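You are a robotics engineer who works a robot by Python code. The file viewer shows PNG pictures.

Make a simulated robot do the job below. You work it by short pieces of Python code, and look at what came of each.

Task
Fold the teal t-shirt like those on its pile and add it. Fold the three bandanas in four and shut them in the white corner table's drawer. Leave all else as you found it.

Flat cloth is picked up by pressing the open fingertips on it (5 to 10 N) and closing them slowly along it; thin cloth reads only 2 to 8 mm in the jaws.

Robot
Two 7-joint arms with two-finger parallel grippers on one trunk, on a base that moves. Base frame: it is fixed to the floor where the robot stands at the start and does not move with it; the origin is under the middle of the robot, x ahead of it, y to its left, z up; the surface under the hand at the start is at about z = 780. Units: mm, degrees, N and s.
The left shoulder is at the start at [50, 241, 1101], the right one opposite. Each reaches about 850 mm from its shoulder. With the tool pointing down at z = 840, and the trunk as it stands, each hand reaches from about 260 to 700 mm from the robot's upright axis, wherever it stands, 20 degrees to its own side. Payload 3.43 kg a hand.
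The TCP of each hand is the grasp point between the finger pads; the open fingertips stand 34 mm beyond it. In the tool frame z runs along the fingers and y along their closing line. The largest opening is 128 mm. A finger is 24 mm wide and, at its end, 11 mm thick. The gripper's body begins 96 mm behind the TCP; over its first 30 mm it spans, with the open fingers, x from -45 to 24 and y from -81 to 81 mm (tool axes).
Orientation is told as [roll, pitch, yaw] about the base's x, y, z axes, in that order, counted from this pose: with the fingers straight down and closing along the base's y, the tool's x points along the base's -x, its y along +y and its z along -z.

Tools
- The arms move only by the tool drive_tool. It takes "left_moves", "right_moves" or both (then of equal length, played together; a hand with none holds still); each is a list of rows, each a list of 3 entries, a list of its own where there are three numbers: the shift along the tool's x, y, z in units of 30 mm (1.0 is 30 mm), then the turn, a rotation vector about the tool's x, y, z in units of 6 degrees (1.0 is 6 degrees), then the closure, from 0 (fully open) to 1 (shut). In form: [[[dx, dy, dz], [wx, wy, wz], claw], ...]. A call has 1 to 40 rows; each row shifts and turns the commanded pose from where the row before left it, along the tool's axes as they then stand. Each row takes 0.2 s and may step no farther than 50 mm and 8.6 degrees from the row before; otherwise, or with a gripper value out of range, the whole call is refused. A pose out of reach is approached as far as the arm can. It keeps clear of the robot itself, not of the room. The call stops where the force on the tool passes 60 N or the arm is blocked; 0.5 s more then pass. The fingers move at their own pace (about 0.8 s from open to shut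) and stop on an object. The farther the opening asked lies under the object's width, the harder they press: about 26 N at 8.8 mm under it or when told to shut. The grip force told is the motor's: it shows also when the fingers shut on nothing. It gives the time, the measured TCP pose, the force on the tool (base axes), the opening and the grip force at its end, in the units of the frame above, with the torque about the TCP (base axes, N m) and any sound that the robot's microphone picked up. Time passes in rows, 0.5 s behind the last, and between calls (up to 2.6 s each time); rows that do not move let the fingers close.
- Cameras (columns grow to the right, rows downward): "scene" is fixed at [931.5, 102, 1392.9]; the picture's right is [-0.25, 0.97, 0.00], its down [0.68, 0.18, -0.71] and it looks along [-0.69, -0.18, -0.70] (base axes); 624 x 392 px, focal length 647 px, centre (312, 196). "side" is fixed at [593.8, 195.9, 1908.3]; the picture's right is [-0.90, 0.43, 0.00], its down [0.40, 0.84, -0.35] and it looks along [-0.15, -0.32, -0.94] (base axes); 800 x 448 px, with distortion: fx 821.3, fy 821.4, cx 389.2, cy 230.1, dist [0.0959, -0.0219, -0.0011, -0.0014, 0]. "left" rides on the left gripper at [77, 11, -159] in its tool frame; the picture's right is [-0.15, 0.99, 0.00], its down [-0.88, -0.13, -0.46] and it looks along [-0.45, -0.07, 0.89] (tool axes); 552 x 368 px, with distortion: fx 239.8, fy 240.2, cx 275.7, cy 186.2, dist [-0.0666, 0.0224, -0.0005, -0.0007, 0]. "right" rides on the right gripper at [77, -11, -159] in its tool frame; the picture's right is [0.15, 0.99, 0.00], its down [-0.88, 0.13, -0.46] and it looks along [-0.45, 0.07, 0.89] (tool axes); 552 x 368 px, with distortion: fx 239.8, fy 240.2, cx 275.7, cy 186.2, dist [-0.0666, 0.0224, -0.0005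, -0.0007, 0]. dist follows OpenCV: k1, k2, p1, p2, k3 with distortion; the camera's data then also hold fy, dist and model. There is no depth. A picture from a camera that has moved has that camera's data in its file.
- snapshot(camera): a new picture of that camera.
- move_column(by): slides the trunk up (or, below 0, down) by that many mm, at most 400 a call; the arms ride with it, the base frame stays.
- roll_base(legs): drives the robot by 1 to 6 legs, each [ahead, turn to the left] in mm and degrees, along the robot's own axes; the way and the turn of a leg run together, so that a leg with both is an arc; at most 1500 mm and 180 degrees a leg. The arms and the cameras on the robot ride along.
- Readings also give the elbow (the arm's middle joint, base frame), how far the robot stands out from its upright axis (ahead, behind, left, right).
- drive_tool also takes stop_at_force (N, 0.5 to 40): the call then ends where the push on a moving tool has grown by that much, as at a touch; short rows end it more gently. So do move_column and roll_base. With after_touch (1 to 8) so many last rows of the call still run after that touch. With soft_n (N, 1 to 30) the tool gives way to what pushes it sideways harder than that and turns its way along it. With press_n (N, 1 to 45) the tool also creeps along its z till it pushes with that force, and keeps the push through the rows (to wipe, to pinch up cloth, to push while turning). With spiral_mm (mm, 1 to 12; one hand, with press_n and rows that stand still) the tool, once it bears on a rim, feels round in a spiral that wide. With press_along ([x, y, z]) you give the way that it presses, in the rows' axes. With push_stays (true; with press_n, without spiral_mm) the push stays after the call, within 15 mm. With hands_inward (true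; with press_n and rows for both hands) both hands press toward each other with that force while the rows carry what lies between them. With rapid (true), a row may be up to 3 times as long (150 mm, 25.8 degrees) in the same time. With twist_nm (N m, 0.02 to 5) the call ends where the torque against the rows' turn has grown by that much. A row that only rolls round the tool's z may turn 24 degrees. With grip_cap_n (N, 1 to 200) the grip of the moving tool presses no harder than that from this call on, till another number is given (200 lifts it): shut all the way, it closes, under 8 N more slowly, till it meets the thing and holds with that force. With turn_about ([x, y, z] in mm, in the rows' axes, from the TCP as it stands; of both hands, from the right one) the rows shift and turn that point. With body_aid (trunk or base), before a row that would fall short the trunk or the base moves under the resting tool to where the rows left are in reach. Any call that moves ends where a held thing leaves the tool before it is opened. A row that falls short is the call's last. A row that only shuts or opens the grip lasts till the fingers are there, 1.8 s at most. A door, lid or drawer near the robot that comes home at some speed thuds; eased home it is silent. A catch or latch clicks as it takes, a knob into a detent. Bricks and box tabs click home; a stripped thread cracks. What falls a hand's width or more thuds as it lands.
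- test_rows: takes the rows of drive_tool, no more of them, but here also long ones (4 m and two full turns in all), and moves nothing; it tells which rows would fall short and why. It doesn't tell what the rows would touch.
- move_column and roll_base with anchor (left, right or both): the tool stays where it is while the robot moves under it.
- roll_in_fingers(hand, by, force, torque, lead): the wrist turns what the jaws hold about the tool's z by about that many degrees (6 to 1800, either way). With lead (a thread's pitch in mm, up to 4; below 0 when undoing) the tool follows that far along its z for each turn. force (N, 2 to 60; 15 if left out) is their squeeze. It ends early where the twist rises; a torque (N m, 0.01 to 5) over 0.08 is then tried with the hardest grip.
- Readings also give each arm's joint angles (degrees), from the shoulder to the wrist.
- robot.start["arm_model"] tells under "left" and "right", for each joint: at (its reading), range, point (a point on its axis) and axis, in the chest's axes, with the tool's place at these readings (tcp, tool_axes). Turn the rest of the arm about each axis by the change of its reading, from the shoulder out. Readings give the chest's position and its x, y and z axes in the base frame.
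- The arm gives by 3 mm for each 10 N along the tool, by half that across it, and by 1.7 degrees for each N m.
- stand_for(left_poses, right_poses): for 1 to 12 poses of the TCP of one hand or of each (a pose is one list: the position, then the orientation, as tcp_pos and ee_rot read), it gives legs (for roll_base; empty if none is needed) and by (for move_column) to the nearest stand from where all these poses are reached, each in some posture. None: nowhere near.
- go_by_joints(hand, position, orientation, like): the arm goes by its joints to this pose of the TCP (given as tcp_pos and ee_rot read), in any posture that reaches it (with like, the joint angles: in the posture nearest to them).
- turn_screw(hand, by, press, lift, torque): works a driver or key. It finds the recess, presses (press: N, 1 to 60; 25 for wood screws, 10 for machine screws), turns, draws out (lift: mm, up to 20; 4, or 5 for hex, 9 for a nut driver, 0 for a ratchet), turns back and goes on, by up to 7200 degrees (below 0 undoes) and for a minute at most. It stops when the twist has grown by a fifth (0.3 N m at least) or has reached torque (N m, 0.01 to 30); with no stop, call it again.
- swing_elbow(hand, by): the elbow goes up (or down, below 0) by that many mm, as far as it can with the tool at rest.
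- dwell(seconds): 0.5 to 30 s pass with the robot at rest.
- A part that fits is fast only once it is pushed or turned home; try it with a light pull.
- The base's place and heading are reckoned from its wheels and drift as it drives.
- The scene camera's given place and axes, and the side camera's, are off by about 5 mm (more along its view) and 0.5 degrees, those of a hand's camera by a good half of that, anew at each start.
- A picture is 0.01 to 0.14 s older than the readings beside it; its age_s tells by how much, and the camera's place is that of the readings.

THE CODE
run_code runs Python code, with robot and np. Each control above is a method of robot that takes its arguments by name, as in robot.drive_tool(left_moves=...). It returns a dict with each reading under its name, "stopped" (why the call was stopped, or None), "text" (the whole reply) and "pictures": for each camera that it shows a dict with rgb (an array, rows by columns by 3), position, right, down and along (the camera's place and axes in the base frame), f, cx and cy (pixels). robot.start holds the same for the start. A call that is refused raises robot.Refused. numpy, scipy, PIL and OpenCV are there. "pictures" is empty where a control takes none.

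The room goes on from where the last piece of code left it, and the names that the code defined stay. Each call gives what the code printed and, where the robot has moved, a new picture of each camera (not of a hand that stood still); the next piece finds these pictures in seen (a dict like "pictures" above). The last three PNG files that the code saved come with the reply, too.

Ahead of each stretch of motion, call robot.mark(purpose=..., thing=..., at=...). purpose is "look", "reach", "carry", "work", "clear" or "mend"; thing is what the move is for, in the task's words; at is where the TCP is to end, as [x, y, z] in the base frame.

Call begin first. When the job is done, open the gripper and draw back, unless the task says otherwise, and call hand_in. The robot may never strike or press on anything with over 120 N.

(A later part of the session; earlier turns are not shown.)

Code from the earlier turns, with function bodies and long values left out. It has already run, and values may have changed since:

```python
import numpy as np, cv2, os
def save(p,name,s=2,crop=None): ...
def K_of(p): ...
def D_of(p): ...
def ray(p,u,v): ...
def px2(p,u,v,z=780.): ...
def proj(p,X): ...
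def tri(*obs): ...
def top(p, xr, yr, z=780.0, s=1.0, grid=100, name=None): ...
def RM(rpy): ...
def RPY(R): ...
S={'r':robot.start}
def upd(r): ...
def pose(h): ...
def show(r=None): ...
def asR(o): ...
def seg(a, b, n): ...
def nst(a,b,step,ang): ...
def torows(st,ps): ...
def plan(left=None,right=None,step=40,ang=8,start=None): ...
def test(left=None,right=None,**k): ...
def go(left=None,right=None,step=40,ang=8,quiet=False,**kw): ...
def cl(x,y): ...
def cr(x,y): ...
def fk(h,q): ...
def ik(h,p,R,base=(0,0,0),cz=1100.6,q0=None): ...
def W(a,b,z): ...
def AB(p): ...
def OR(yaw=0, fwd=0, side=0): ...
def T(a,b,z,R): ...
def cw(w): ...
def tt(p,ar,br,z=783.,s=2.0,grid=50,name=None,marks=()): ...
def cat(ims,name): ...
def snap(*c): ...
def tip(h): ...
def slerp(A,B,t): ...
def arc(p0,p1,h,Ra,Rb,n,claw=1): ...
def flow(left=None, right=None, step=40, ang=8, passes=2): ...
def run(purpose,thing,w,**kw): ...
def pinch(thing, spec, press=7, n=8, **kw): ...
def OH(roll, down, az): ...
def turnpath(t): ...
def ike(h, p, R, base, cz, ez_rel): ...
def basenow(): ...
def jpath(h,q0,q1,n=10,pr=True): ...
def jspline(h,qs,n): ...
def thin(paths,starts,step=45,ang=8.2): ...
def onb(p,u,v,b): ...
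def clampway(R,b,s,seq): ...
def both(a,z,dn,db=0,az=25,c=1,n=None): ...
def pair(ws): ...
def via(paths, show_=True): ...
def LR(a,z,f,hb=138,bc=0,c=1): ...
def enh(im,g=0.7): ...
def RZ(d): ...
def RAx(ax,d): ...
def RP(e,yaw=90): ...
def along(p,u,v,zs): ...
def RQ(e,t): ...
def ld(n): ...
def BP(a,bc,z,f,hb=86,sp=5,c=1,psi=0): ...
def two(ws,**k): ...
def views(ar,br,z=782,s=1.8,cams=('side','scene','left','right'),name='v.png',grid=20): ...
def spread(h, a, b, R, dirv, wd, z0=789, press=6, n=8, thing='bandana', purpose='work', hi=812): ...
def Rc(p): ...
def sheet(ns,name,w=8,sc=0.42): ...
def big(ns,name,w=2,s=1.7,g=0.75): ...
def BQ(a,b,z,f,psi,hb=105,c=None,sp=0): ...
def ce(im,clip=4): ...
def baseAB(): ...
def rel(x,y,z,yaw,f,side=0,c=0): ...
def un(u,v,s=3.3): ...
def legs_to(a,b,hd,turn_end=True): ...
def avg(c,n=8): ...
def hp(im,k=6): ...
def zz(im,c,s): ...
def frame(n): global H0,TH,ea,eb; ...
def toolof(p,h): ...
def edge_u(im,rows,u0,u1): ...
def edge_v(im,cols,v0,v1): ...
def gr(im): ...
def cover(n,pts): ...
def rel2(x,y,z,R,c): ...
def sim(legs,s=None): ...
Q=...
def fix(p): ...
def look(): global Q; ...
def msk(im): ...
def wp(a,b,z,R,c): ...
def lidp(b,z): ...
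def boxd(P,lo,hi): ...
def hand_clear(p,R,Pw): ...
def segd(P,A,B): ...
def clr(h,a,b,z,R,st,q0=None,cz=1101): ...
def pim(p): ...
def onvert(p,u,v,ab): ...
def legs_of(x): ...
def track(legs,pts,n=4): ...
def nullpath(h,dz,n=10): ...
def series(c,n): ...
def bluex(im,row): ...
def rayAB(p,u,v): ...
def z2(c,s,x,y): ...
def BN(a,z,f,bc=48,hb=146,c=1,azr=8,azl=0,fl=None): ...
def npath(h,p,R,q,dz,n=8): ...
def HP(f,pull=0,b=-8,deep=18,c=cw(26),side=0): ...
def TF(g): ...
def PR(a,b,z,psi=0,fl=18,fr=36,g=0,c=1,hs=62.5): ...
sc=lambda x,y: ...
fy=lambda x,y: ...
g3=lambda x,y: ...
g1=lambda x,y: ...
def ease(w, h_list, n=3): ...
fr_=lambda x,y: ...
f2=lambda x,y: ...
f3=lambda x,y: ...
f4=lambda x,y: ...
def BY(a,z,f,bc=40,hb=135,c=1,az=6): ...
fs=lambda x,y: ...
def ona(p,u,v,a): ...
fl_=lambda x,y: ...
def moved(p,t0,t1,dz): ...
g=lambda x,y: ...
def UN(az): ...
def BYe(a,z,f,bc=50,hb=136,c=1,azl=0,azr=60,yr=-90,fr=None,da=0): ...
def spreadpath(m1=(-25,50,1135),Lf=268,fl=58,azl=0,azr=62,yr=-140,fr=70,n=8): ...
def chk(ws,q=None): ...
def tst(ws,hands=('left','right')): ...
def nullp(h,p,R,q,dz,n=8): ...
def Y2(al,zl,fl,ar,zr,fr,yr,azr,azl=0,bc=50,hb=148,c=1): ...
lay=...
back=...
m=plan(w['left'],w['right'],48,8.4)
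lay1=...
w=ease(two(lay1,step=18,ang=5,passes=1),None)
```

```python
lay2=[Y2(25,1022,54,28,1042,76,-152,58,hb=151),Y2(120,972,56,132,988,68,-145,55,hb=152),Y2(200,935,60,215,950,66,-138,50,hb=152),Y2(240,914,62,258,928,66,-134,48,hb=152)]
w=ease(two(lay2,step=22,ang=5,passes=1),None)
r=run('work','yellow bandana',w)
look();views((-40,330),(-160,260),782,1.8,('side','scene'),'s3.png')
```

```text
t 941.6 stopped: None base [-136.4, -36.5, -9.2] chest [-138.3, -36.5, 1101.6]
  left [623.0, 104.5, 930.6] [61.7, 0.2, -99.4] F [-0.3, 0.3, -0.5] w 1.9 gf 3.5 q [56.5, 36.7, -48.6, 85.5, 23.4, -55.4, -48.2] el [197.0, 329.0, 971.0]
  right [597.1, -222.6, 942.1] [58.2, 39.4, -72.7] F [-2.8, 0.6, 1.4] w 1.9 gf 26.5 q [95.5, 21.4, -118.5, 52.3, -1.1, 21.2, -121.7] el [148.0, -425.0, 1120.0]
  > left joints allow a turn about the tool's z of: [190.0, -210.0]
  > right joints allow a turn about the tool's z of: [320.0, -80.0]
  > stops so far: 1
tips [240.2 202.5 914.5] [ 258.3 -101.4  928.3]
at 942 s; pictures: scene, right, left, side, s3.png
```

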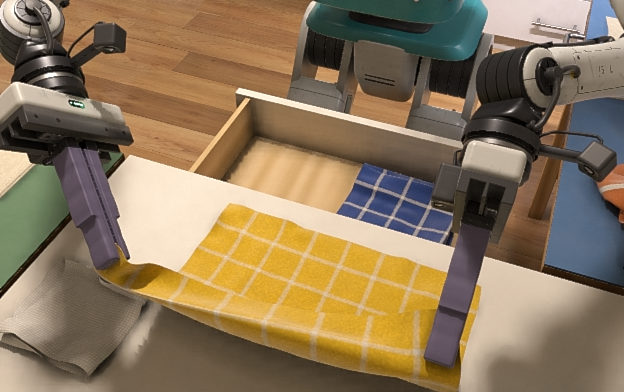

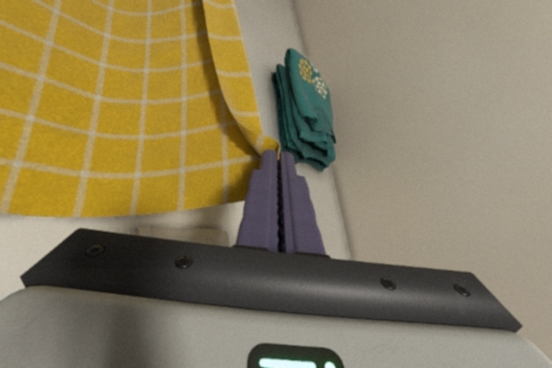

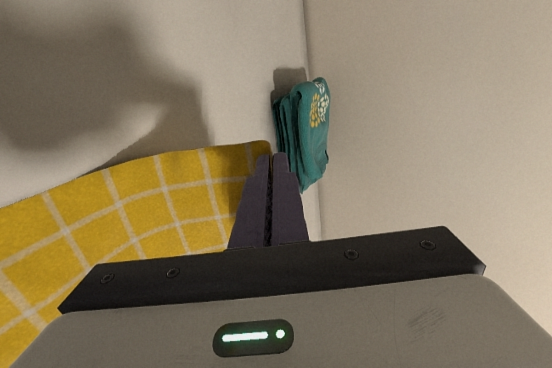

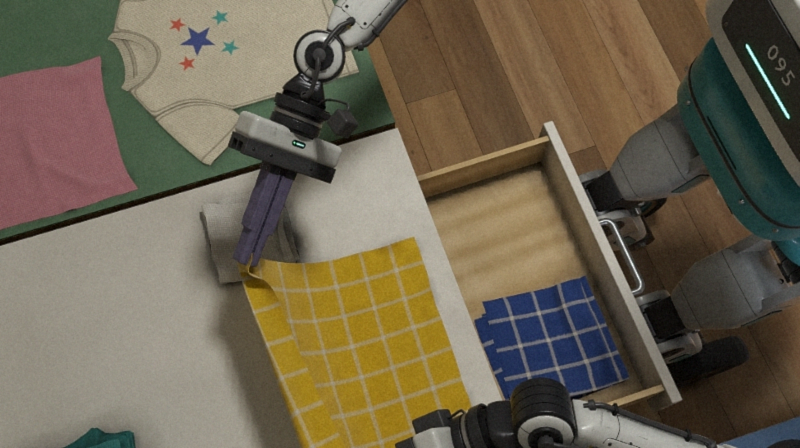

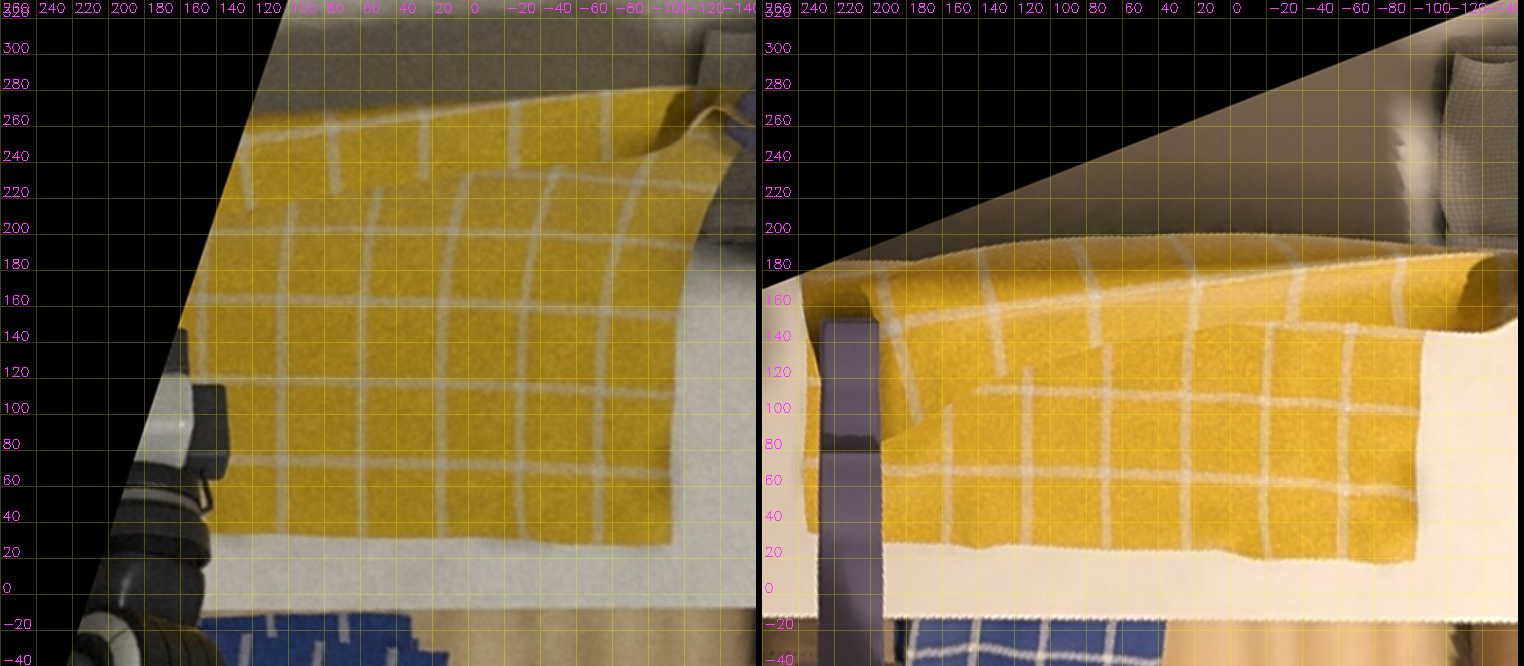

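```python
back=[Y2(232,893,62,222,902,64,-118,52,bc=52,hb=152),Y2(168,872,60,138,880,61,-102,62,bc=52,hb=152),Y2(110,830,57,76,834,57,-92,68,bc=52,hb=152),Y2(84,803,55,50,803,55,-90,70,bc=52,hb=152)]
w=ease(two(back,step=20,ang=5,passes=1),None)
r=run('work','yellow bandana',w)
look();views((-40,260),(-160,280),783,1.7,('side','scene'),'s4.png')
```

```text
t 946.0 stopped: None base [-136.4, -36.5, -9.2] chest [-138.3, -36.5, 1102.5]
  left [471.0, 129.3, 821.2] [55.5, -0.4, -99.2] F [-0.2, 0.9, 1.2] w 1.9 gf 3.8 q [32.0, 51.8, -47.9, 114.8, 12.5, -60.4, -30.8] el [105.0, 406.0, 937.0]
  right [402.4, -192.0, 821.7] [55.1, -0.1, -29.4] F [0.3, 0.4, 1.8] w 1.9 gf 25.5 q [84.4, 42.8, -108.6, 88.4, -41.1, 23.3, -153.9] el [77.0, -515.0, 1073.0]
  > left joints allow a turn about the tool's z of: [200.0, -180.0]
  > right joints allow a turn about the tool's z of: [360.0, -30.0]
  > stops so far: 1
tips [ 84.3 202.3 801.9] [ 50.1 -99.6 802.2]
at 946 s; pictures: scene, right, left, side, s4.png
```

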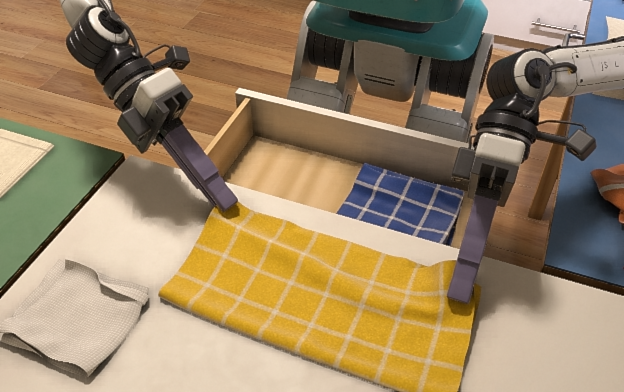

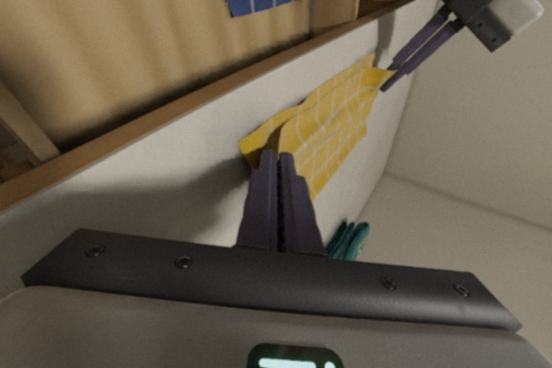

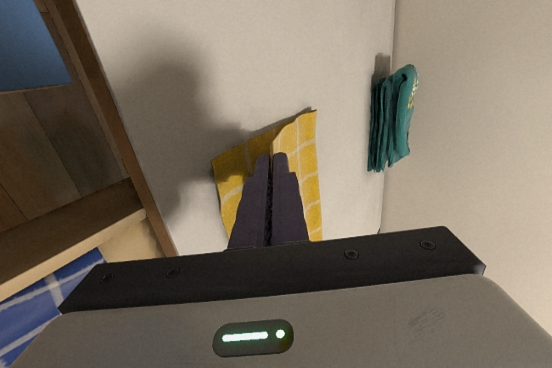

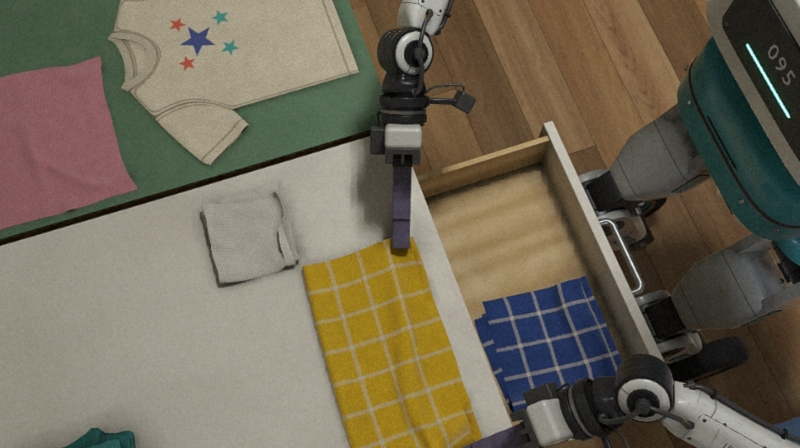

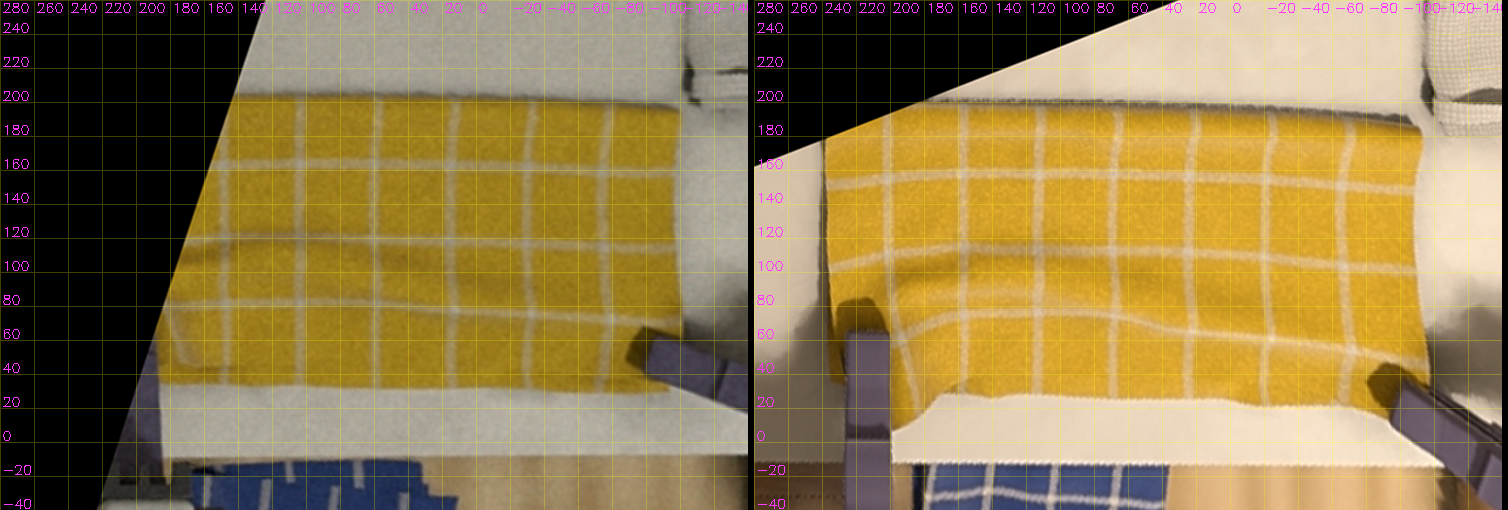

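```python
Rl=OR(-90,55);Rr=RZ(70)@OR(-90,55)
rel=[(wp(83,203,800,Rl,cw(15)),wp(49,-100,800,Rr,cw(15))),(wp(83,203,800,Rl,cw(15)),wp(49,-100,800,Rr,cw(15))),(wp(83,203,800,Rl,cw(15)),wp(49,-100,800,Rr,cw(15))),(wp(83,203,800,Rl,cw(15)),wp(49,-100,800,Rr,cw(15))),
 (wp(83,222,800,Rl,cw(15)),wp(47,-112,802,Rr,cw(15))),(wp(83,242,801,Rl,cw(15)),wp(45,-126,806,Rr,cw(15))),(wp(83,260,806,Rl,cw(15)),wp(44,-138,815,Rr,cw(15)))]
mv=[(wp(95,264,850,OR(-105,48),cw(24)),wp(44,-135,850,RZ(55)@OR(-70,46),cw(24))),
    (wp(150,190,880,OR(-145,28),cw(40)),wp(48,-60,865,RZ(25)@OR(-30,30),cw(40))),
    (wp(180,80,850,OR(-176,16),cw(50)),wp(54,30,845,OR(0,21),cw(50))),
    (wp(181,53,825,OR(-180,14),cw(50)),wp(54,53,825,OR(0,20),cw(50)))]
print(tst(rel+mv))
for x in PR(117,53,787,0,14,20,hs=63):pass
pl=[PR(117,53,787,0,14,20,hs=63),PR(117,53,960,0,22,24,hs=61),PR(40,0,985,45,22,24,hs=61),PR(-80,-85,975,90,22,24,hs=61),PR(-80,-88,880,90,22,24,20,hs=61),PR(-22,-88,850,90,22,24,37,hs=61),PR(-20,-88,830,90,22,24,37,hs=61),PR(-75,-88,807,90,22,24,33,hs=61),PR(-140,-88,762,90,22,24,23,hs=61),PR(-183,-88,714,90,22,24,13,hs=61),PR(-194,-88,690,90,22,24,9,hs=61)]
print(tst(rel+mv+pl))
```

```text
every row is in reach
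left hand would fall short: row 15, 16, 17, 18, 19, 20, 21 (row 15: the arm would meet the other arm; short by 39.0 mm and 10.0 degrees)
right hand would fall short: row 15, 16, 17, 18, 19, 20, 21 (row 15: joint 7 at its end (1 is at the shoulder); short by 78.0 mm and 27.0 degrees)
at 946 s; pictures: scene, side
```

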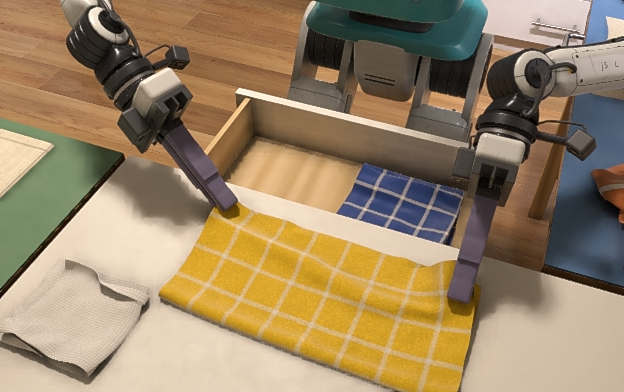

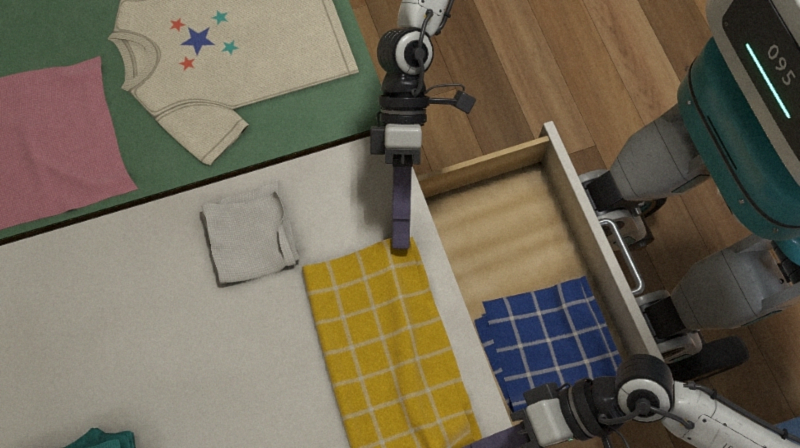

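```python
print('branch now');q=chk(rel[-1:]+mv+pl)
print('other');q=chk(rel[-1:]+mv+pl,{'left':S['r']['left_joint angles'],'right':[84,43,-108,88,139,-23,26]})
```

```text
branch now
 l [ 83. 260. 806.] e0 [ 31  61 -46 113  19 -52 -33] | r [  44. -138.  815.] e0 [  85   49 -107   90  -40   28 -157] |
 l [ 95. 264. 850.] e0 [ 45  61 -48 111  38 -62 -58] | r [  44. -135.  850.] e0 [ 112   42 -132  104  -76   15 -114] |
 l [150. 190. 880.] e0 [  72   36  -57   80   54  -85 -110] | r [ 48. -60. 865.] e0 [ 120   12 -128   97  -91   40  -88] |
 l [180.  80. 850.] e0 [  82    9  -64   42   58  -86 -147] | r [ 54.  30. 845.] e0 [ 105  -10 -114   64  -86   67 -106] |
 l [181.  53. 825.] e0 [  82    1  -65   31   58  -83 -153] | r [ 54.  53. 825.] e0 [ 101  -15 -114   56  -85   67 -108] |
 l [180.  53. 787.] e0 [  79    1  -66   30   57  -79 -154] | r [ 54.  53. 787.] e0 [  97  -16 -117   55  -87   64 -107] |
 l [178.  53. 960.] e0 [  90    8  -62   49   58  -93 -145] | r [ 56.  53. 960.] e0 [ 114  -13 -107   57  -81   76 -111] |
 l [ 83.  43. 985.] e0 [  95    6  -70   63   61 -113  -87] | r [ -3. -43. 985.] e0 [ 114   22  -97   94  -79   69 -152] |
 l [-80. -24. 975.] e0 [ 110   -1  -94   74  104 -113  -17] | r [ -80. -146.  975.] e106 [  73   26  -41  119  -88  113 -170] |
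 l [-80. -27. 880.] e0 [ 105    1 -102   97   86 -101    8] | r [ -80. -149.  880.] e26 [ 138   33 -145  132 -107   23 -170] |
 l [-22. -27. 850.] e0 [ 103   -2 -111   98   69  -96   18] | r [ -22. -149.  850.] e0 [ 120   42 -137  128 -140   32 -162] |
 l [-20. -27. 830.] e0 [ 101   -3 -113   97   67  -95   19] | r [ -20. -149.  830.] e0 [ 116   42 -136  126 -145   33 -161] |
 l [-75. -27. 807.] e0 [  98   -4 -113  103   70  -97   25] | r [ -75. -149.  807.] e0 [ 113   44 -136  134 -148   38 -157] |
 l [-140.  -27.  762.] e0 [  93   -5 -113  105   74  -96   27] | r [-140. -149.  762.] e0 [ 108   44 -139  137 -146   38 -155] |
 l [-183.  -27.  714.] e0 [  86   -5 -114  103   77  -93   23] | r [-183. -149.  714.] e0 [ 103   41 -141  134 -143   33 -155] |
 l [-194.  -27.  690.] e0 [  83   -5 -115  100   77  -91   21] | r [-194. -149.  690.] e0 [ 100   39 -142  130 -141   30 -156] |
other
 l [ 83. 260. 806.] e0 [ 31  61 -46 113  19 -52 -33] | r [  44. -138.  815.] e0 [  85   49 -107   90  140  -28   24] |
 l [ 95. 264. 850.] e0 [ 45  61 -48 111  38 -62 -58] | r [  44. -135.  850.] e0 [ 104   46 -120  104   95  -22   70] |
 l [150. 190. 880.] e0 [  72   36  -57   80   54  -85 -110] | r [ 48. -60. 865.] e0 [ 114   16 -121   97   83  -47   91] |
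 l [180.  80. 850.] e0 [  82    9  -64   42   58  -86 -147] | r [ 54.  30. 845.] e0 [ 102   -9 -110   64   91  -69   74] |
 l [181.  53. 825.] e0 [  82    1  -65   31   58  -83 -153] | r [ 54.  53. 825.] e0 [  99  -14 -111   56   91  -69   72] |
 l [180.  53. 787.] e0 [  79    1  -66   30   57  -79 -154] | r [ 54.  53. 787.] e0 [  95  -15 -113   55   89  -66   73] |
 l [178.  53. 960.] e0 [  90    8  -62   49   58  -93 -145] | r [ 56.  53. 960.] e0 [ 112  -12 -103   57   95  -79   69] |
 l [ 83.  43. 985.] e0 [  95    6  -70   63   61 -113  -87] | r [ -3. -43. 985.] e0 [111  22 -94  94  99 -72  28] |
 l [-80. -24. 975.] e0 [ 110   -1  -94   74  104 -113  -17] | r [ -80. -146.  975.] e0 [102  44 -84 104 114 -81 -28] |
 l [-80. -27. 880.] e0 [ 105    1 -102   97   86 -101    8] | r [ -80. -149.  880.] e0 [ 91  54 -89 127  80 -62 -18] |
 l [-22. -27. 850.] e0 [ 103   -2 -111   98   69  -96   18] | r [ -22. -149.  850.] e0 [ 81  54 -92 128  49 -54 -13] |
 l [-20. -27. 830.] e0 [ 101   -3 -113   97   67  -95   19] | r [ -20. -149.  830.] e0 [ 79  54 -93 126  46 -52 -12] |
 l [-75. -27. 807.] e0 [  98   -4 -113  103   70  -97   25] | r [ -75. -149.  807.] e0 [ 75  56 -95 134  42 -55  -7] |
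 l [-140.  -27.  762.] e0 [  93   -5 -113  105   74  -96   27] | r [-140. -149.  762.] e0 [ 71  57 -98 137  44 -56  -4] |
 l [-183.  -27.  714.] e0 [  86   -5 -114  103   77  -93   23] | r [-183. -149.  714.] e0 [  67   56 -101  134   49  -53   -6] |
 l [-194.  -27.  690.] e0 [  83   -5 -115  100   77  -91   21] | r [-194. -149.  690.] e0 [  65   55 -102  130   51  -51   -7] |
at 946 s; pictures: none, as the robot has not moved
```

```python
def PM(a,b,z,psi=0,fl=20,fr=14,g=0,c=1,hs=62.5):
    # mirrored: right hand far, left near; psi from 0 to -90
    d=hs*np.array([np.cos(np.radians(psi)),np.sin(np.radians(psi))])
    Rr=TF(g)@RZ(psi)@OR(-180,fr);Rl=TF(g)@RZ(psi)@OR(0,fl)
    return wp(a-d[0],b-d[1],z,Rl,c),wp(a+d[0],b+d[1],z,Rr,c)
def drop(F,psi,fl,fr,b,hs=61): return [F(-22,b,850,psi,fl,fr,37,hs=hs),F(-20,b,830,psi,fl,fr,37,hs=hs),F(-75,b,807,psi,fl,fr,33,hs=hs),F(-140,b,762,psi,fl,fr,23,hs=hs),F(-183,b,714,psi,fl,fr,13,hs=hs),F(-194,b,690,psi,fl,fr,9,hs=hs)]
pl=[PR(117,53,787,0,14,20,hs=63),PR(117,53,960,0,22,24,hs=61),PR(60,0,985,40,22,24,15,hs=61),PR(-10,-60,980,70,22,24,35,hs=61),PR(-80,-88,960,85,22,24,42,hs=61),PR(-80,-88,880,90,22,24,40,hs=61)]+drop(PR,90,22,24,-88)
print(tst(rel+mv+pl));q=chk(rel[-1:]+mv+pl)
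mvm=[(wp(85,264,850,OR(-75,48),cw(24)),wp(60,-135,850,RZ(55)@OR(-100,46),cw(24))),
    (wp(60,190,870,OR(-35,30),cw(40)),wp(140,-60,880,RZ(25)@OR(-140,30),cw(40))),
    (wp(54,90,845,OR(0,21),cw(50)),wp(180,45,850,OR(-176,16),cw(50))),
    (wp(54,70,825,OR(0,20),cw(50)),wp(181,70,825,OR(-180,14),cw(50)))]
plm=[PM(117,70,787,0,20,14,hs=63),PM(117,70,960,0,26,22,hs=61),PM(40,0,985,-45,26,22,hs=61),PM(-80,-88,975,-90,26,22,10,hs=61),PM(-80,-88,880,-90,26,22,20,hs=61)]+drop(PM,-90,26,22,-88)
print(tst(rel+mvm+plm));q=chk(rel[-1:]+mvm+plm)
```

```text
right hand would fall short: row 16, 17 (row 16: joint 4 at its end (1 is at the shoulder); short by 10.0 mm and 2.0 degrees)
 l [ 83. 260. 806.] e0 [ 31  61 -46 113  19 -52 -33] | r [  44. -138.  815.] e0 [  85   49 -107   90  -40   28 -157] |
 l [ 95. 264. 850.] e0 [ 45  61 -48 111  38 -62 -58] | r [  44. -135.  850.] e0 [ 112   42 -132  104  -76   15 -114] |
 l [150. 190. 880.] e0 [  72   36  -57   80   54  -85 -110] | r [ 48. -60. 865.] e0 [ 120   12 -128   97  -91   40  -88] |
 l [180.  80. 850.] e0 [  82    9  -64   42   58  -86 -147] | r [ 54.  30. 845.] e0 [ 105  -10 -114   64  -86   67 -106] |
 l [181.  53. 825.] e0 [  82    1  -65   31   58  -83 -153] | r [ 54.  53. 825.] e0 [ 101  -15 -114   56  -85   67 -108] |
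 l [180.  53. 787.] e0 [  79    1  -66   30   57  -79 -154] | r [ 54.  53. 787.] e0 [  97  -16 -117   55  -87   64 -107] |
 l [178.  53. 960.] e0 [  90    8  -62   49   58  -93 -145] | r [ 56.  53. 960.] e0 [ 114  -13 -107   57  -81   76 -111] |
 l [107.  39. 985.] e0 [  83    9  -60   80   39 -112  -88] | r [ 13. -39. 985.] e0 [ 121   22 -106  106  -97   59 -132] |
 l [ 11.  -3. 980.] e0 [ 101    8  -89  101   59 -113  -19] | r [ -31. -117.  980.] e0 [ 124   45 -114  132 -118   51 -154] |
 l [-75. -27. 960.] e0 [ 109   -1  -97  110   73 -113   19] | r [ -85. -149.  960.] e16 [ 151   39 -145  142 -129   30 -151] |
 l [-80. -27. 880.] e0 [ 101   -2 -104  109   68 -109   27] | r [ -80. -149.  880.] e1 [ 132   41 -144  142 -151   38 -146] |
 l [-22. -27. 850.] e0 [  98   -1 -107   98   65 -100   16] | r [ -22. -149.  850.] e0 [ 126   36 -145  128 -147   28 -150] |
 l [-20. -27. 830.] e0 [  96   -2 -109   97   63  -99   17] | r [ -20. -149.  830.] e0 [ 121   37 -144  126 -151   29 -149] |
 l [-75. -27. 807.] e0 [  94   -2 -109  103   66 -102   23] | r [ -75. -149.  807.] e0 [ 119   39 -144  134 -154   34 -146] |
 l [-140.  -27.  762.] e0 [  88   -3 -109  105   70 -101   25] | r [-140. -149.  762.] e0 [ 113   39 -145  137 -152   35 -146] |
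 l [-183.  -27.  714.] e0 [  82   -3 -110  103   73  -98   22] | r [-183. -149.  714.] e0 [ 106   38 -145  134 -147   31 -149] |
 l [-194.  -27.  690.] e0 [  79   -3 -112  100   73  -95   19] | r [-194. -149.  690.] e0 [ 102   37 -145  130 -143   28 -152] |
right hand would fall short: row 10, 11, 12, 13, 14, 16, 17, 18, 19, 20, 21, 22 (row 10: the arm would meet the robot's body; short by 49.0 mm and 24.0 degrees)
 l [ 83. 260. 806.] e0 [ 31  61 -46 113  19 -52 -33] | r [  44. -138.  815.] e0 [  85   49 -107   90  -40   28 -157] |
 l [ 85. 264. 850.] e0 [ 39  60 -41 113  37 -65 -30] | r [  60. -135.  850.] e0 [ 117   35 -141  100  -43    9 -111] |
 l [ 60. 190. 870.] e0 [ 52  40 -38 107  45 -98   5] | r [140. -60. 880.] e0 [ 121   -2 -145   71  -48   31  -15] |
 l [ 54.  90. 845.] e0 [  53   19  -39   97   36 -109   42] | r [180.  45. 850.] e49 [  90  -21  -90   19 -101   72   37] |
 l [ 54.  70. 825.] e0 [  53   17  -41   94   34 -108   43] | r [181.  70. 825.] e68 [  88  -21  -90   21 -102   70   43] |
 l [ 54.  70. 787.] e0 [  49   17  -43   93   32 -103   42] | r [180.  70. 787.] e69 [  84  -21  -90   21 -104   67   44] |
 l [ 56.  70. 960.] e0 [  72   21  -47   97   49 -113   51] | r [178.  70. 960.] e50 [101 -21 -90  24 -98  76  46] |
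 l [ -3.  43. 985.] e0 [  70   27  -38  104   70 -110   14] | r [ 83. -43. 985.] e0 [106 -17 -93  33 -97 101  92] |
 l [-80. -27. 975.] e0 [  67   23  -39  112   79 -107  -18] | r [ -80. -149.  975.] e0 [ 121   10 -103   94  -74  101  170] |
 l [-80. -27. 880.] e0 [ 52  31 -46 125  61 -93 -23] | r [ -80. -149.  880.] e0 [ 149  -19 -144  107  -47   48  170] |
 l [-22. -27. 850.] e0 [ 45  35 -52 125  40 -77 -30] | r [ -22. -149.  850.] e81 [ 140  -18 -145   95  -58   53  170] |
 l [-20. -27. 830.] e0 [ 42  35 -53 123  38 -74 -31] | r [ -20. -149.  830.] e89 [ 134  -17 -145   92  -62   55  170] |
 l [-75. -27. 807.] e0 [ 38  37 -55 131  36 -77 -26] | r [ -75. -149.  807.] e92 [ 144  -21 -145  104  -51   46  170] |
 l [-140.  -27.  762.] e0 [ 32  39 -57 134  38 -79 -22] | r [-140. -149.  762.] e84 [ 140  -21 -145  110  -48   42  170] |
 l [-183.  -27.  714.] e0 [ 27  39 -59 131  42 -77 -22] | r [-183. -149.  714.] e76 [ 128  -21 -145  106  -50   45  170] |
 l [-194.  -27.  690.] e0 [ 26  39 -59 127  44 -75 -23] | r [-194. -149.  690.] e73 [ 121  -21 -145  101  -52   49  170] |
at 946 s; pictures: scene, side
```

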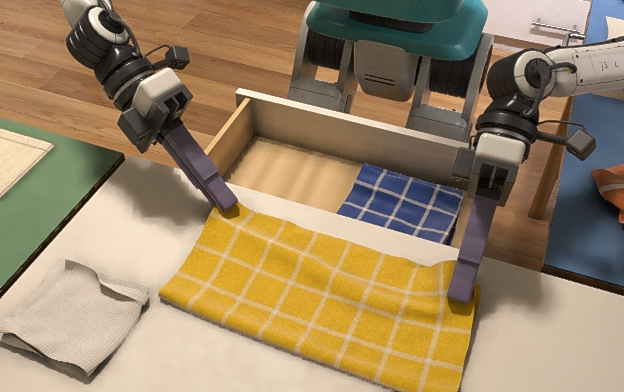

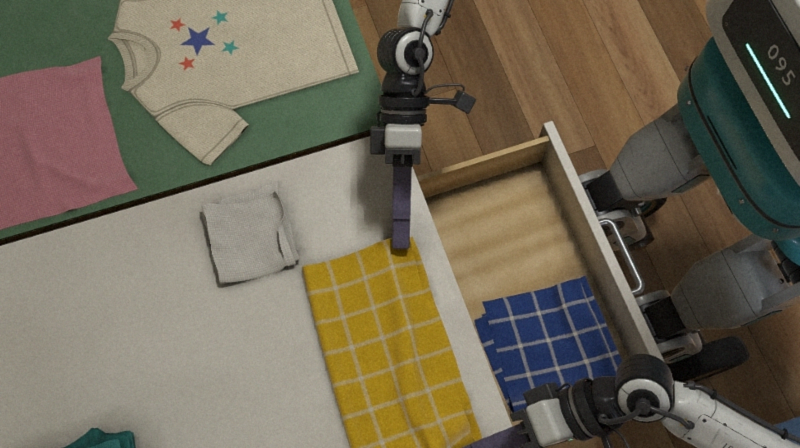

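```python
ok=None
for g1,g2,g3,a2,p2 in ((28,33,33,-68,82),(25,30,32,-68,78),(28,34,36,-60,82)):
    pl=[PR(117,53,787,0,14,20,hs=63),PR(117,53,960,0,22,24,hs=61),PR(60,0,985,40,22,24,15,hs=61),PR(-10,-60,980,68,22,24,g1,hs=61),PR(a2,-88,955,p2,22,24,g2,hs=61),PR(a2-4,-88,880,90,22,24,g3,hs=61)]+drop(PR,90,22,24,-88)
    tx=tst(rel+mv+pl);print(g1,g2,g3,a2,p2,tx)
    if 'every row' in tx and ok is None: ok=pl
if ok:
    plY=ok
    w={'left':[x[0] for x in rel],'right':[x[1] for x in rel]}
    r=run('clear','yellow bandana',w,quiet=True)
    w=two(mv,step=34,ang=8,passes=1)
    r=run('reach','yellow bandana',w)
    look();views((-40,260),(-160,280),783,1.7,('side','scene'),'s1.png')
```

```text
28 33 33 -68 82 every row is in reach
25 30 32 -68 78 every row is in reach
28 34 36 -60 82 every row is in reach
tips [ 83.  261.1 806.1] [  44.1 -138.1  815.1]
t 952.1 stopped: None base [-136.4, -36.5, -9.2] chest [-138.4, -36.5, 1100.7]
  left [561.4, -38.1, 857.2] [-0.4, 13.9, 170.5] F [1.0, 1.7, -1.2] w 48.3 gf 0.1 q [88.2, 2.1, -88.7, 30.2, 81.1, -77.1, -151.4] el [255.0, 135.0, 1092.0]
  right [431.8, -14.9, 856.4] [-0.2, -19.7, -9.0] F [-1.5, -1.8, 0.6] w 50.6 gf 0.1 q [103.9, -16.2, -119.0, 56.0, -78.8, 64.4, -109.0] el [172.0, -226.0, 1162.0]
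  > left joints allow a turn about the tool's z of: [0.0, 0.0]
  > right joints allow a turn about the tool's z of: [0.0, -60.0]
  > stops so far: 1
tips [180.7  52.  824.2] [ 52.3  53.7 824.4]
at 952 s; pictures: scene, right, left, side, s1.png
```

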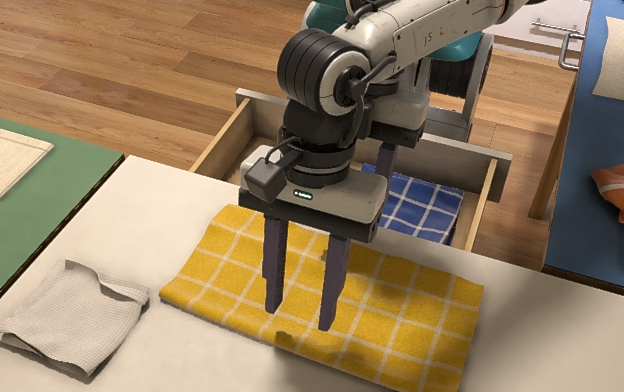

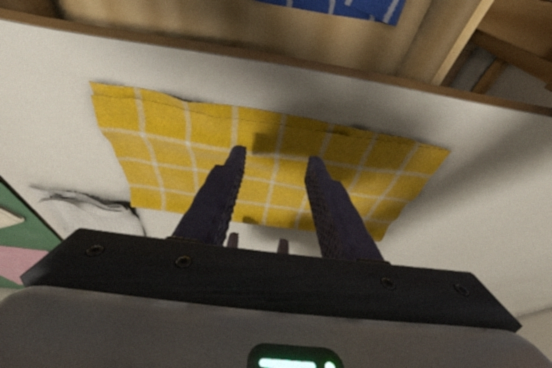

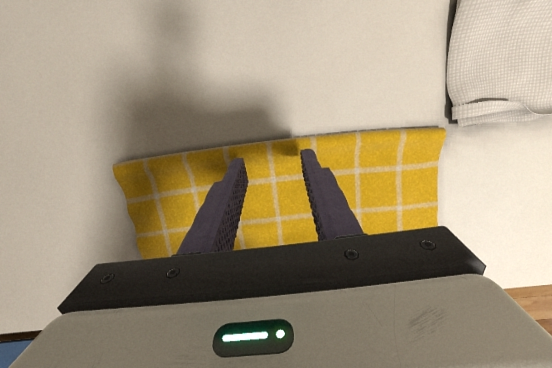

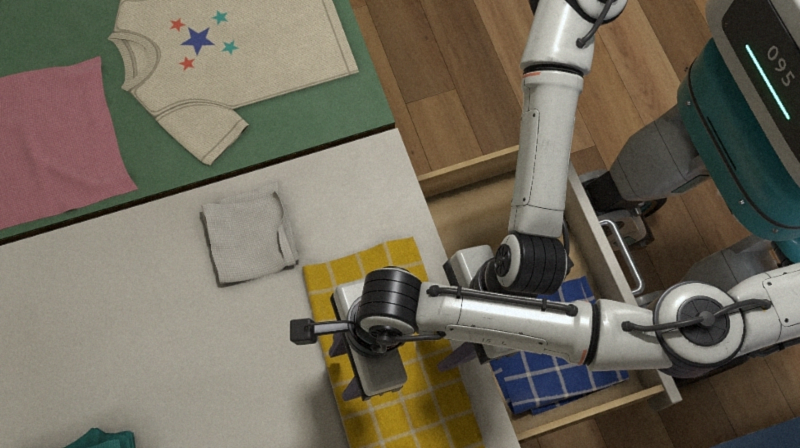

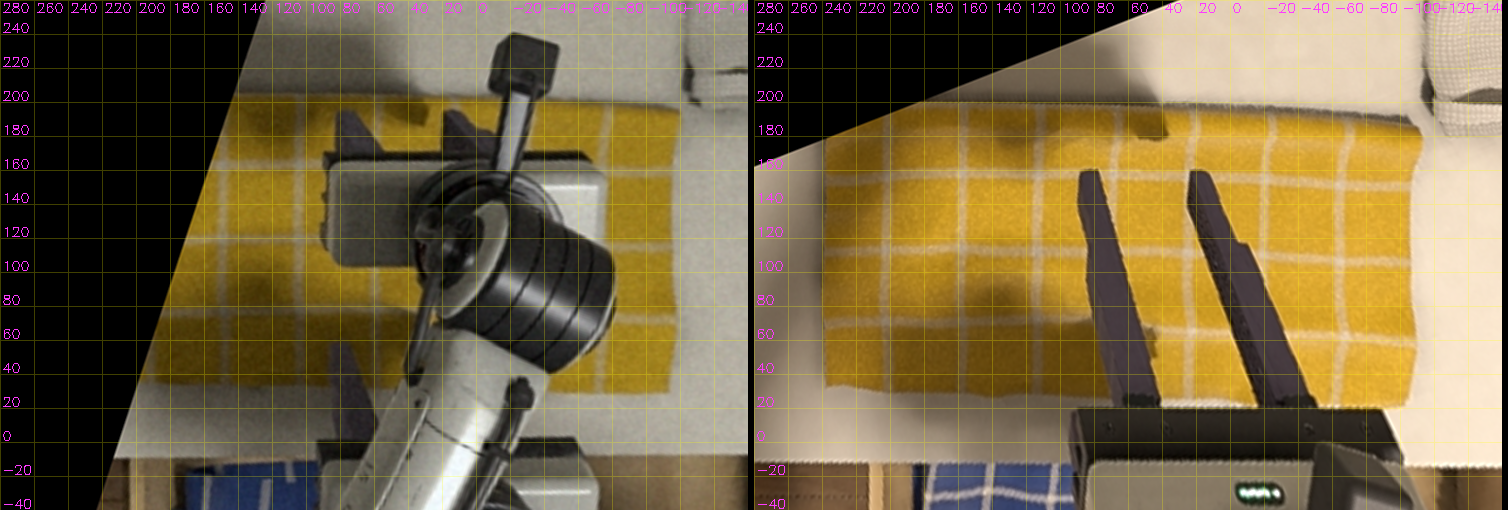

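```python
views((0,230),(-140,260),783,1.9,('left','right'),'s2.png')
```

```text
at 952 s; pictures: s2.png
```

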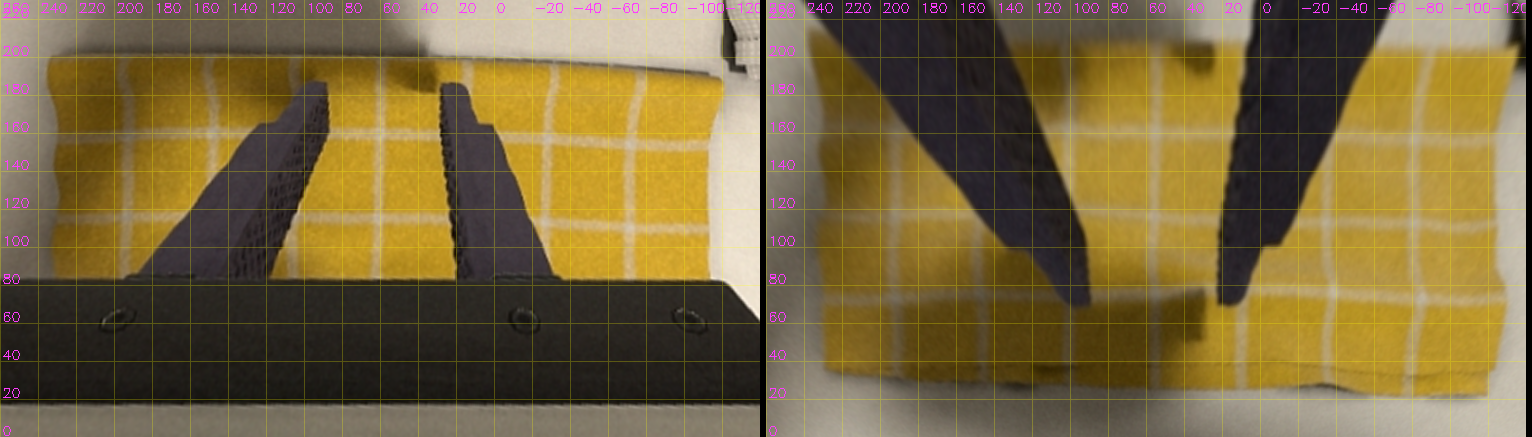

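```python
z0=np.zeros(3)
r=pinch('yellow bandana',{'left':(181,51,793,OR(-180,14),z0),'right':(59,50,793,OR(0,20),z0)},press=9,n=11)
```

```text
t 963.5 stopped: None base [-136.4, -36.5, -9.2] chest [-139.8, -36.3, 1101.0]
  left [567.3, -36.9, 817.1] [0.0, 14.4, 171.2] F [-1.3, -0.3, 3.0] w 9.0 gf 25.4 q [84.1, -1.0, -87.9, 22.9, 79.5, -72.4, -154.4] el [250.0, 119.0, 1070.0]
  right [442.7, -21.3, 817.4] [0.0, -20.6, -9.3] F [1.6, -0.6, 17.0] w 10.2 gf 25.4 q [97.1, -16.2, -118.5, 52.5, -85.4, 62.7, -109.1] el [176.9, -227.0, 1128.0]
  > left joints allow a turn about the tool's z of: [10.0, -60.0]
  > right joints allow a turn about the tool's z of: [190.0, -60.0]
  > the left forearm leant on something, up to 23 N
  > stops so far: 1
tips [186.6  54.  784.2] [ 64.6  49.2 785.6]
at 963 s; pictures: scene, right, left, side
```

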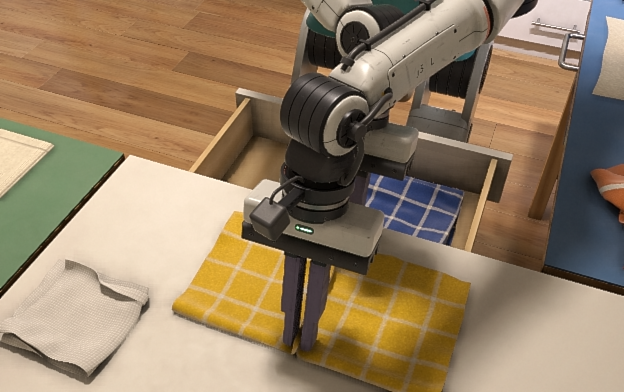

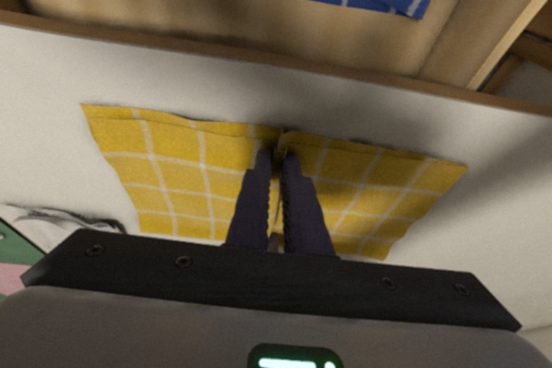

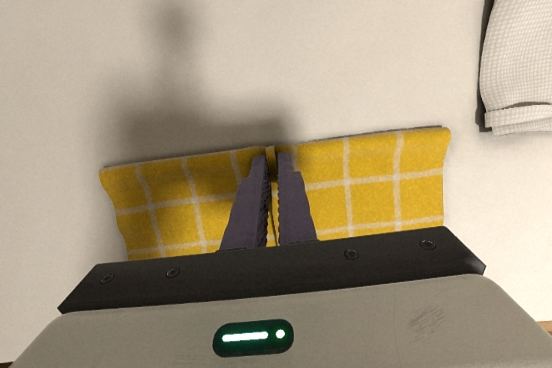

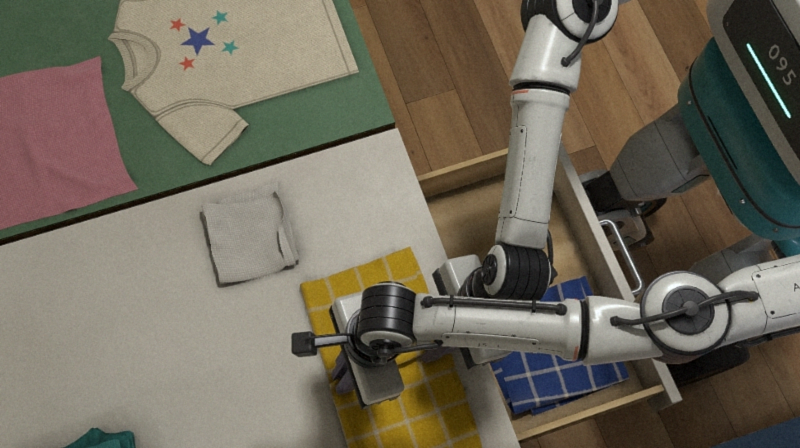

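```python
def PR2(a,b,z,psi=0,fl=18,fr=36,g=0,c=1,hs=62.5,sl=0,sr=0):
    d=hs*np.array([np.cos(np.radians(psi)),np.sin(np.radians(psi))])
    Rl=TF(g)@RZ(psi)@OR(-180,fl,sl);Rr=TF(g)@RZ(psi)@OR(0,fr,sr)
    return wp(a+d[0],b+d[1],z,Rl,c),wp(a-d[0],b-d[1],z,Rr,c)
def segseg(p1,q1,p2,q2):
    t=np.linspace(0,1,30)[:,None];A=p1+(q1-p1)*t;B=p2+(q2-p2)*t;return np.linalg.norm(A[:,None]-B[None],axis=2).min()
def gap(ws,q=None):
    bs,cz=basenow();q=q or {h:S['r'][h+'_joint angles'] for h in('left','right')}
    for x in ws:
        P={}
        for h,y in zip(('left','right'),x):
            q[h],e,pts=ik(h,y[0],y[1],bs,cz,q[h]);P[h]=pts
        print(AB(x[0][0]+34*x[0][1][:,2]).round(),'forearm gap %.0f'%segseg(P['left'][3],P['left'][5],P['right'][3],P['right'][5]),'wrist gap %.0f'%np.linalg.norm(P['left'][5]-P['right'][5]))
now=[((*pose('left'),1),(*pose('right'),1))]
up=[PR2(124,51,800,0,15,23,hs=61,sl=-2,sr=4),PR2(122,51,860,0,19,26,hs=61,sl=-3,sr=8),PR2(112,48,950,4,22,27,hs=61,sl=-3,sr=8),PR2(60,0,985,40,22,25,15,hs=61),PR2(-10,-60,980,68,22,24,27,hs=61),PR2(-68,-88,955,80,22,24,32,hs=61),PR2(-72,-88,885,90,22,24,33,hs=61)]
gap(now+up+drop(PR,90,22,24,-88))
print(tst(up+drop(PR,90,22,24,-88)))
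w=ease(two(up,step=22,ang=5,passes=1),None);m=plan(w['left'],w['right'],48,8.4);print(len(m['left_moves']),robot.test_rows(**m)['text'])
```

```text
[187.  54. 784.] forearm gap 58 wrist gap 150
[185.  51. 800.] forearm gap 89 wrist gap 160
[183.  51. 860.] forearm gap 120 wrist gap 160
[173.  52. 950.] forearm gap 128 wrist gap 151
[107.  39. 985.] forearm gap 134 wrist gap 134
[ 13.  -3. 980.] forearm gap 130 wrist gap 130
[-57. -28. 955.] forearm gap 130 wrist gap 130
[-72. -27. 885.] forearm gap 131 wrist gap 131
[-22. -27. 850.] forearm gap 131 wrist gap 131
[-20. -27. 830.] forearm gap 131 wrist gap 131
[-75. -27. 807.] forearm gap 131 wrist gap 131
[-140.  -27.  762.] forearm gap 131 wrist gap 131
[-183.  -27.  714.] forearm gap 131 wrist gap 131
[-194.  -27.  690.] forearm gap 131 wrist gap 131
every row is in reach
36 every row is in reach
at 963 s; pictures: scene, side
```

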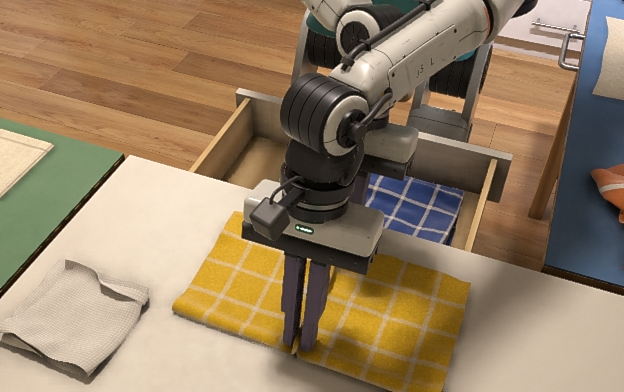

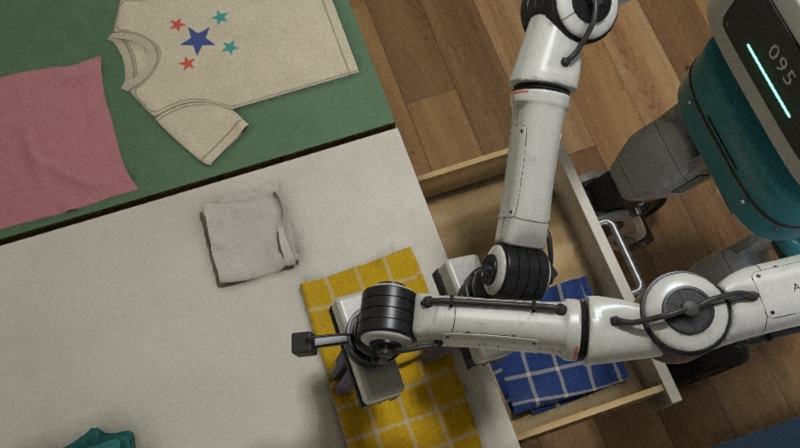

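```python
up1=up[:2]+[PR2(116,50,962,2,22,27,hs=61,sl=-3,sr=8)]
w=ease(two(up1,step=18,ang=4,passes=1),None)
r=run('work','yellow bandana',w)
```

```text
t 966.9 stopped: None base [-136.4, -36.5, -9.2] chest [-138.3, -36.5, 1100.3]
  left [553.4, -37.6, 986.3] [2.9, 21.5, 173.2] F [0.5, -0.1, -1.1] w 9.0 gf 25.6 q [98.3, 12.0, -83.8, 50.1, 79.4, -83.0, -139.9] el [257.0, 189.0, 1147.0]
  right [430.9, -25.7, 986.6] [9.2, -26.4, -11.7] F [0.4, -0.5, -2.3] w 9.9 gf 26.0 q [115.7, -3.5, -107.6, 71.5, -82.9, 65.3, -104.2] el [155.0, -290.0, 1229.0]
  > left joints allow a turn about the tool's z of: [30.0, -310.0]
  > right joints allow a turn about the tool's z of: [90.0, -60.0]
  > the right wrist leant on something, up to 21 N
  > stops so far: 1
tips [177.   49.8 954.7] [ 56.9  47.8 956.5]
at 967 s; pictures: scene, right, left, side
```

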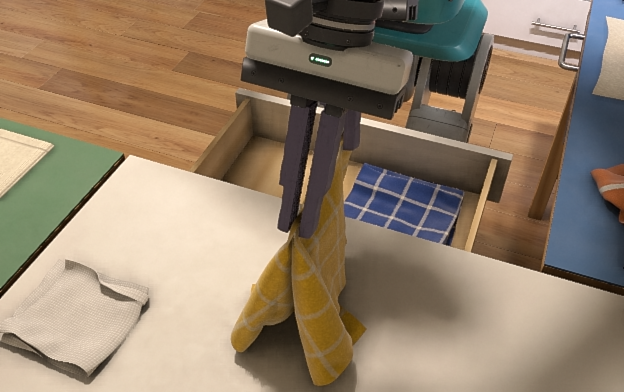

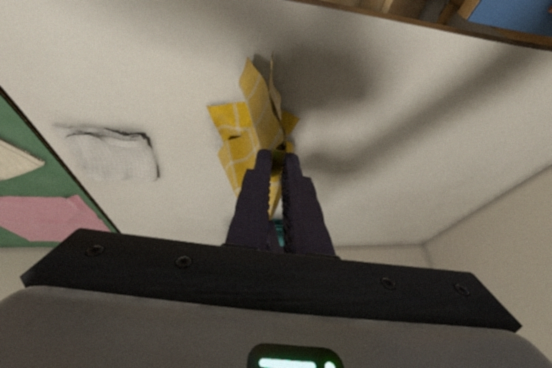

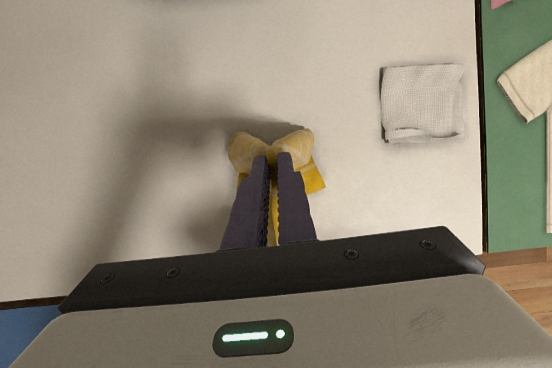

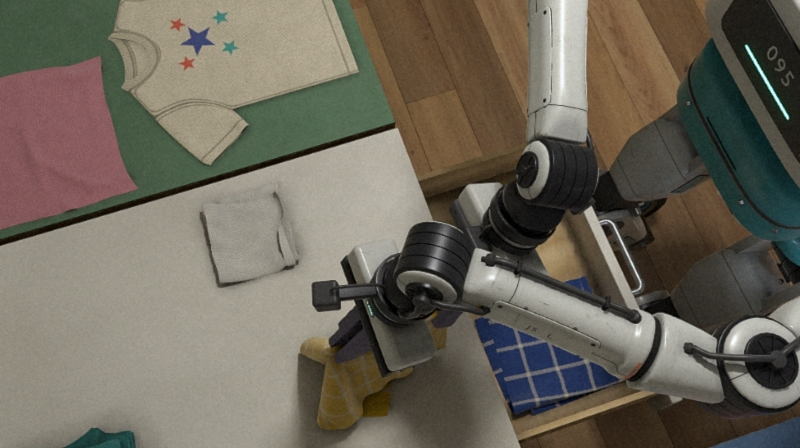

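```python
look()
cat([zz(Q['scene']['rgb'],(210,110,390,392),3),zz(enh(Q['side']['rgb']),(280,290,460,448),4)],'s3.png')
cat([zz(enh(Q['right']['rgb']),(190,30,330,240),4),zz(enh(Q['left']['rgb']),(200,100,350,250),5)],'s4.png')
```

```text
at 967 s; pictures: s3.png, s4.png
```

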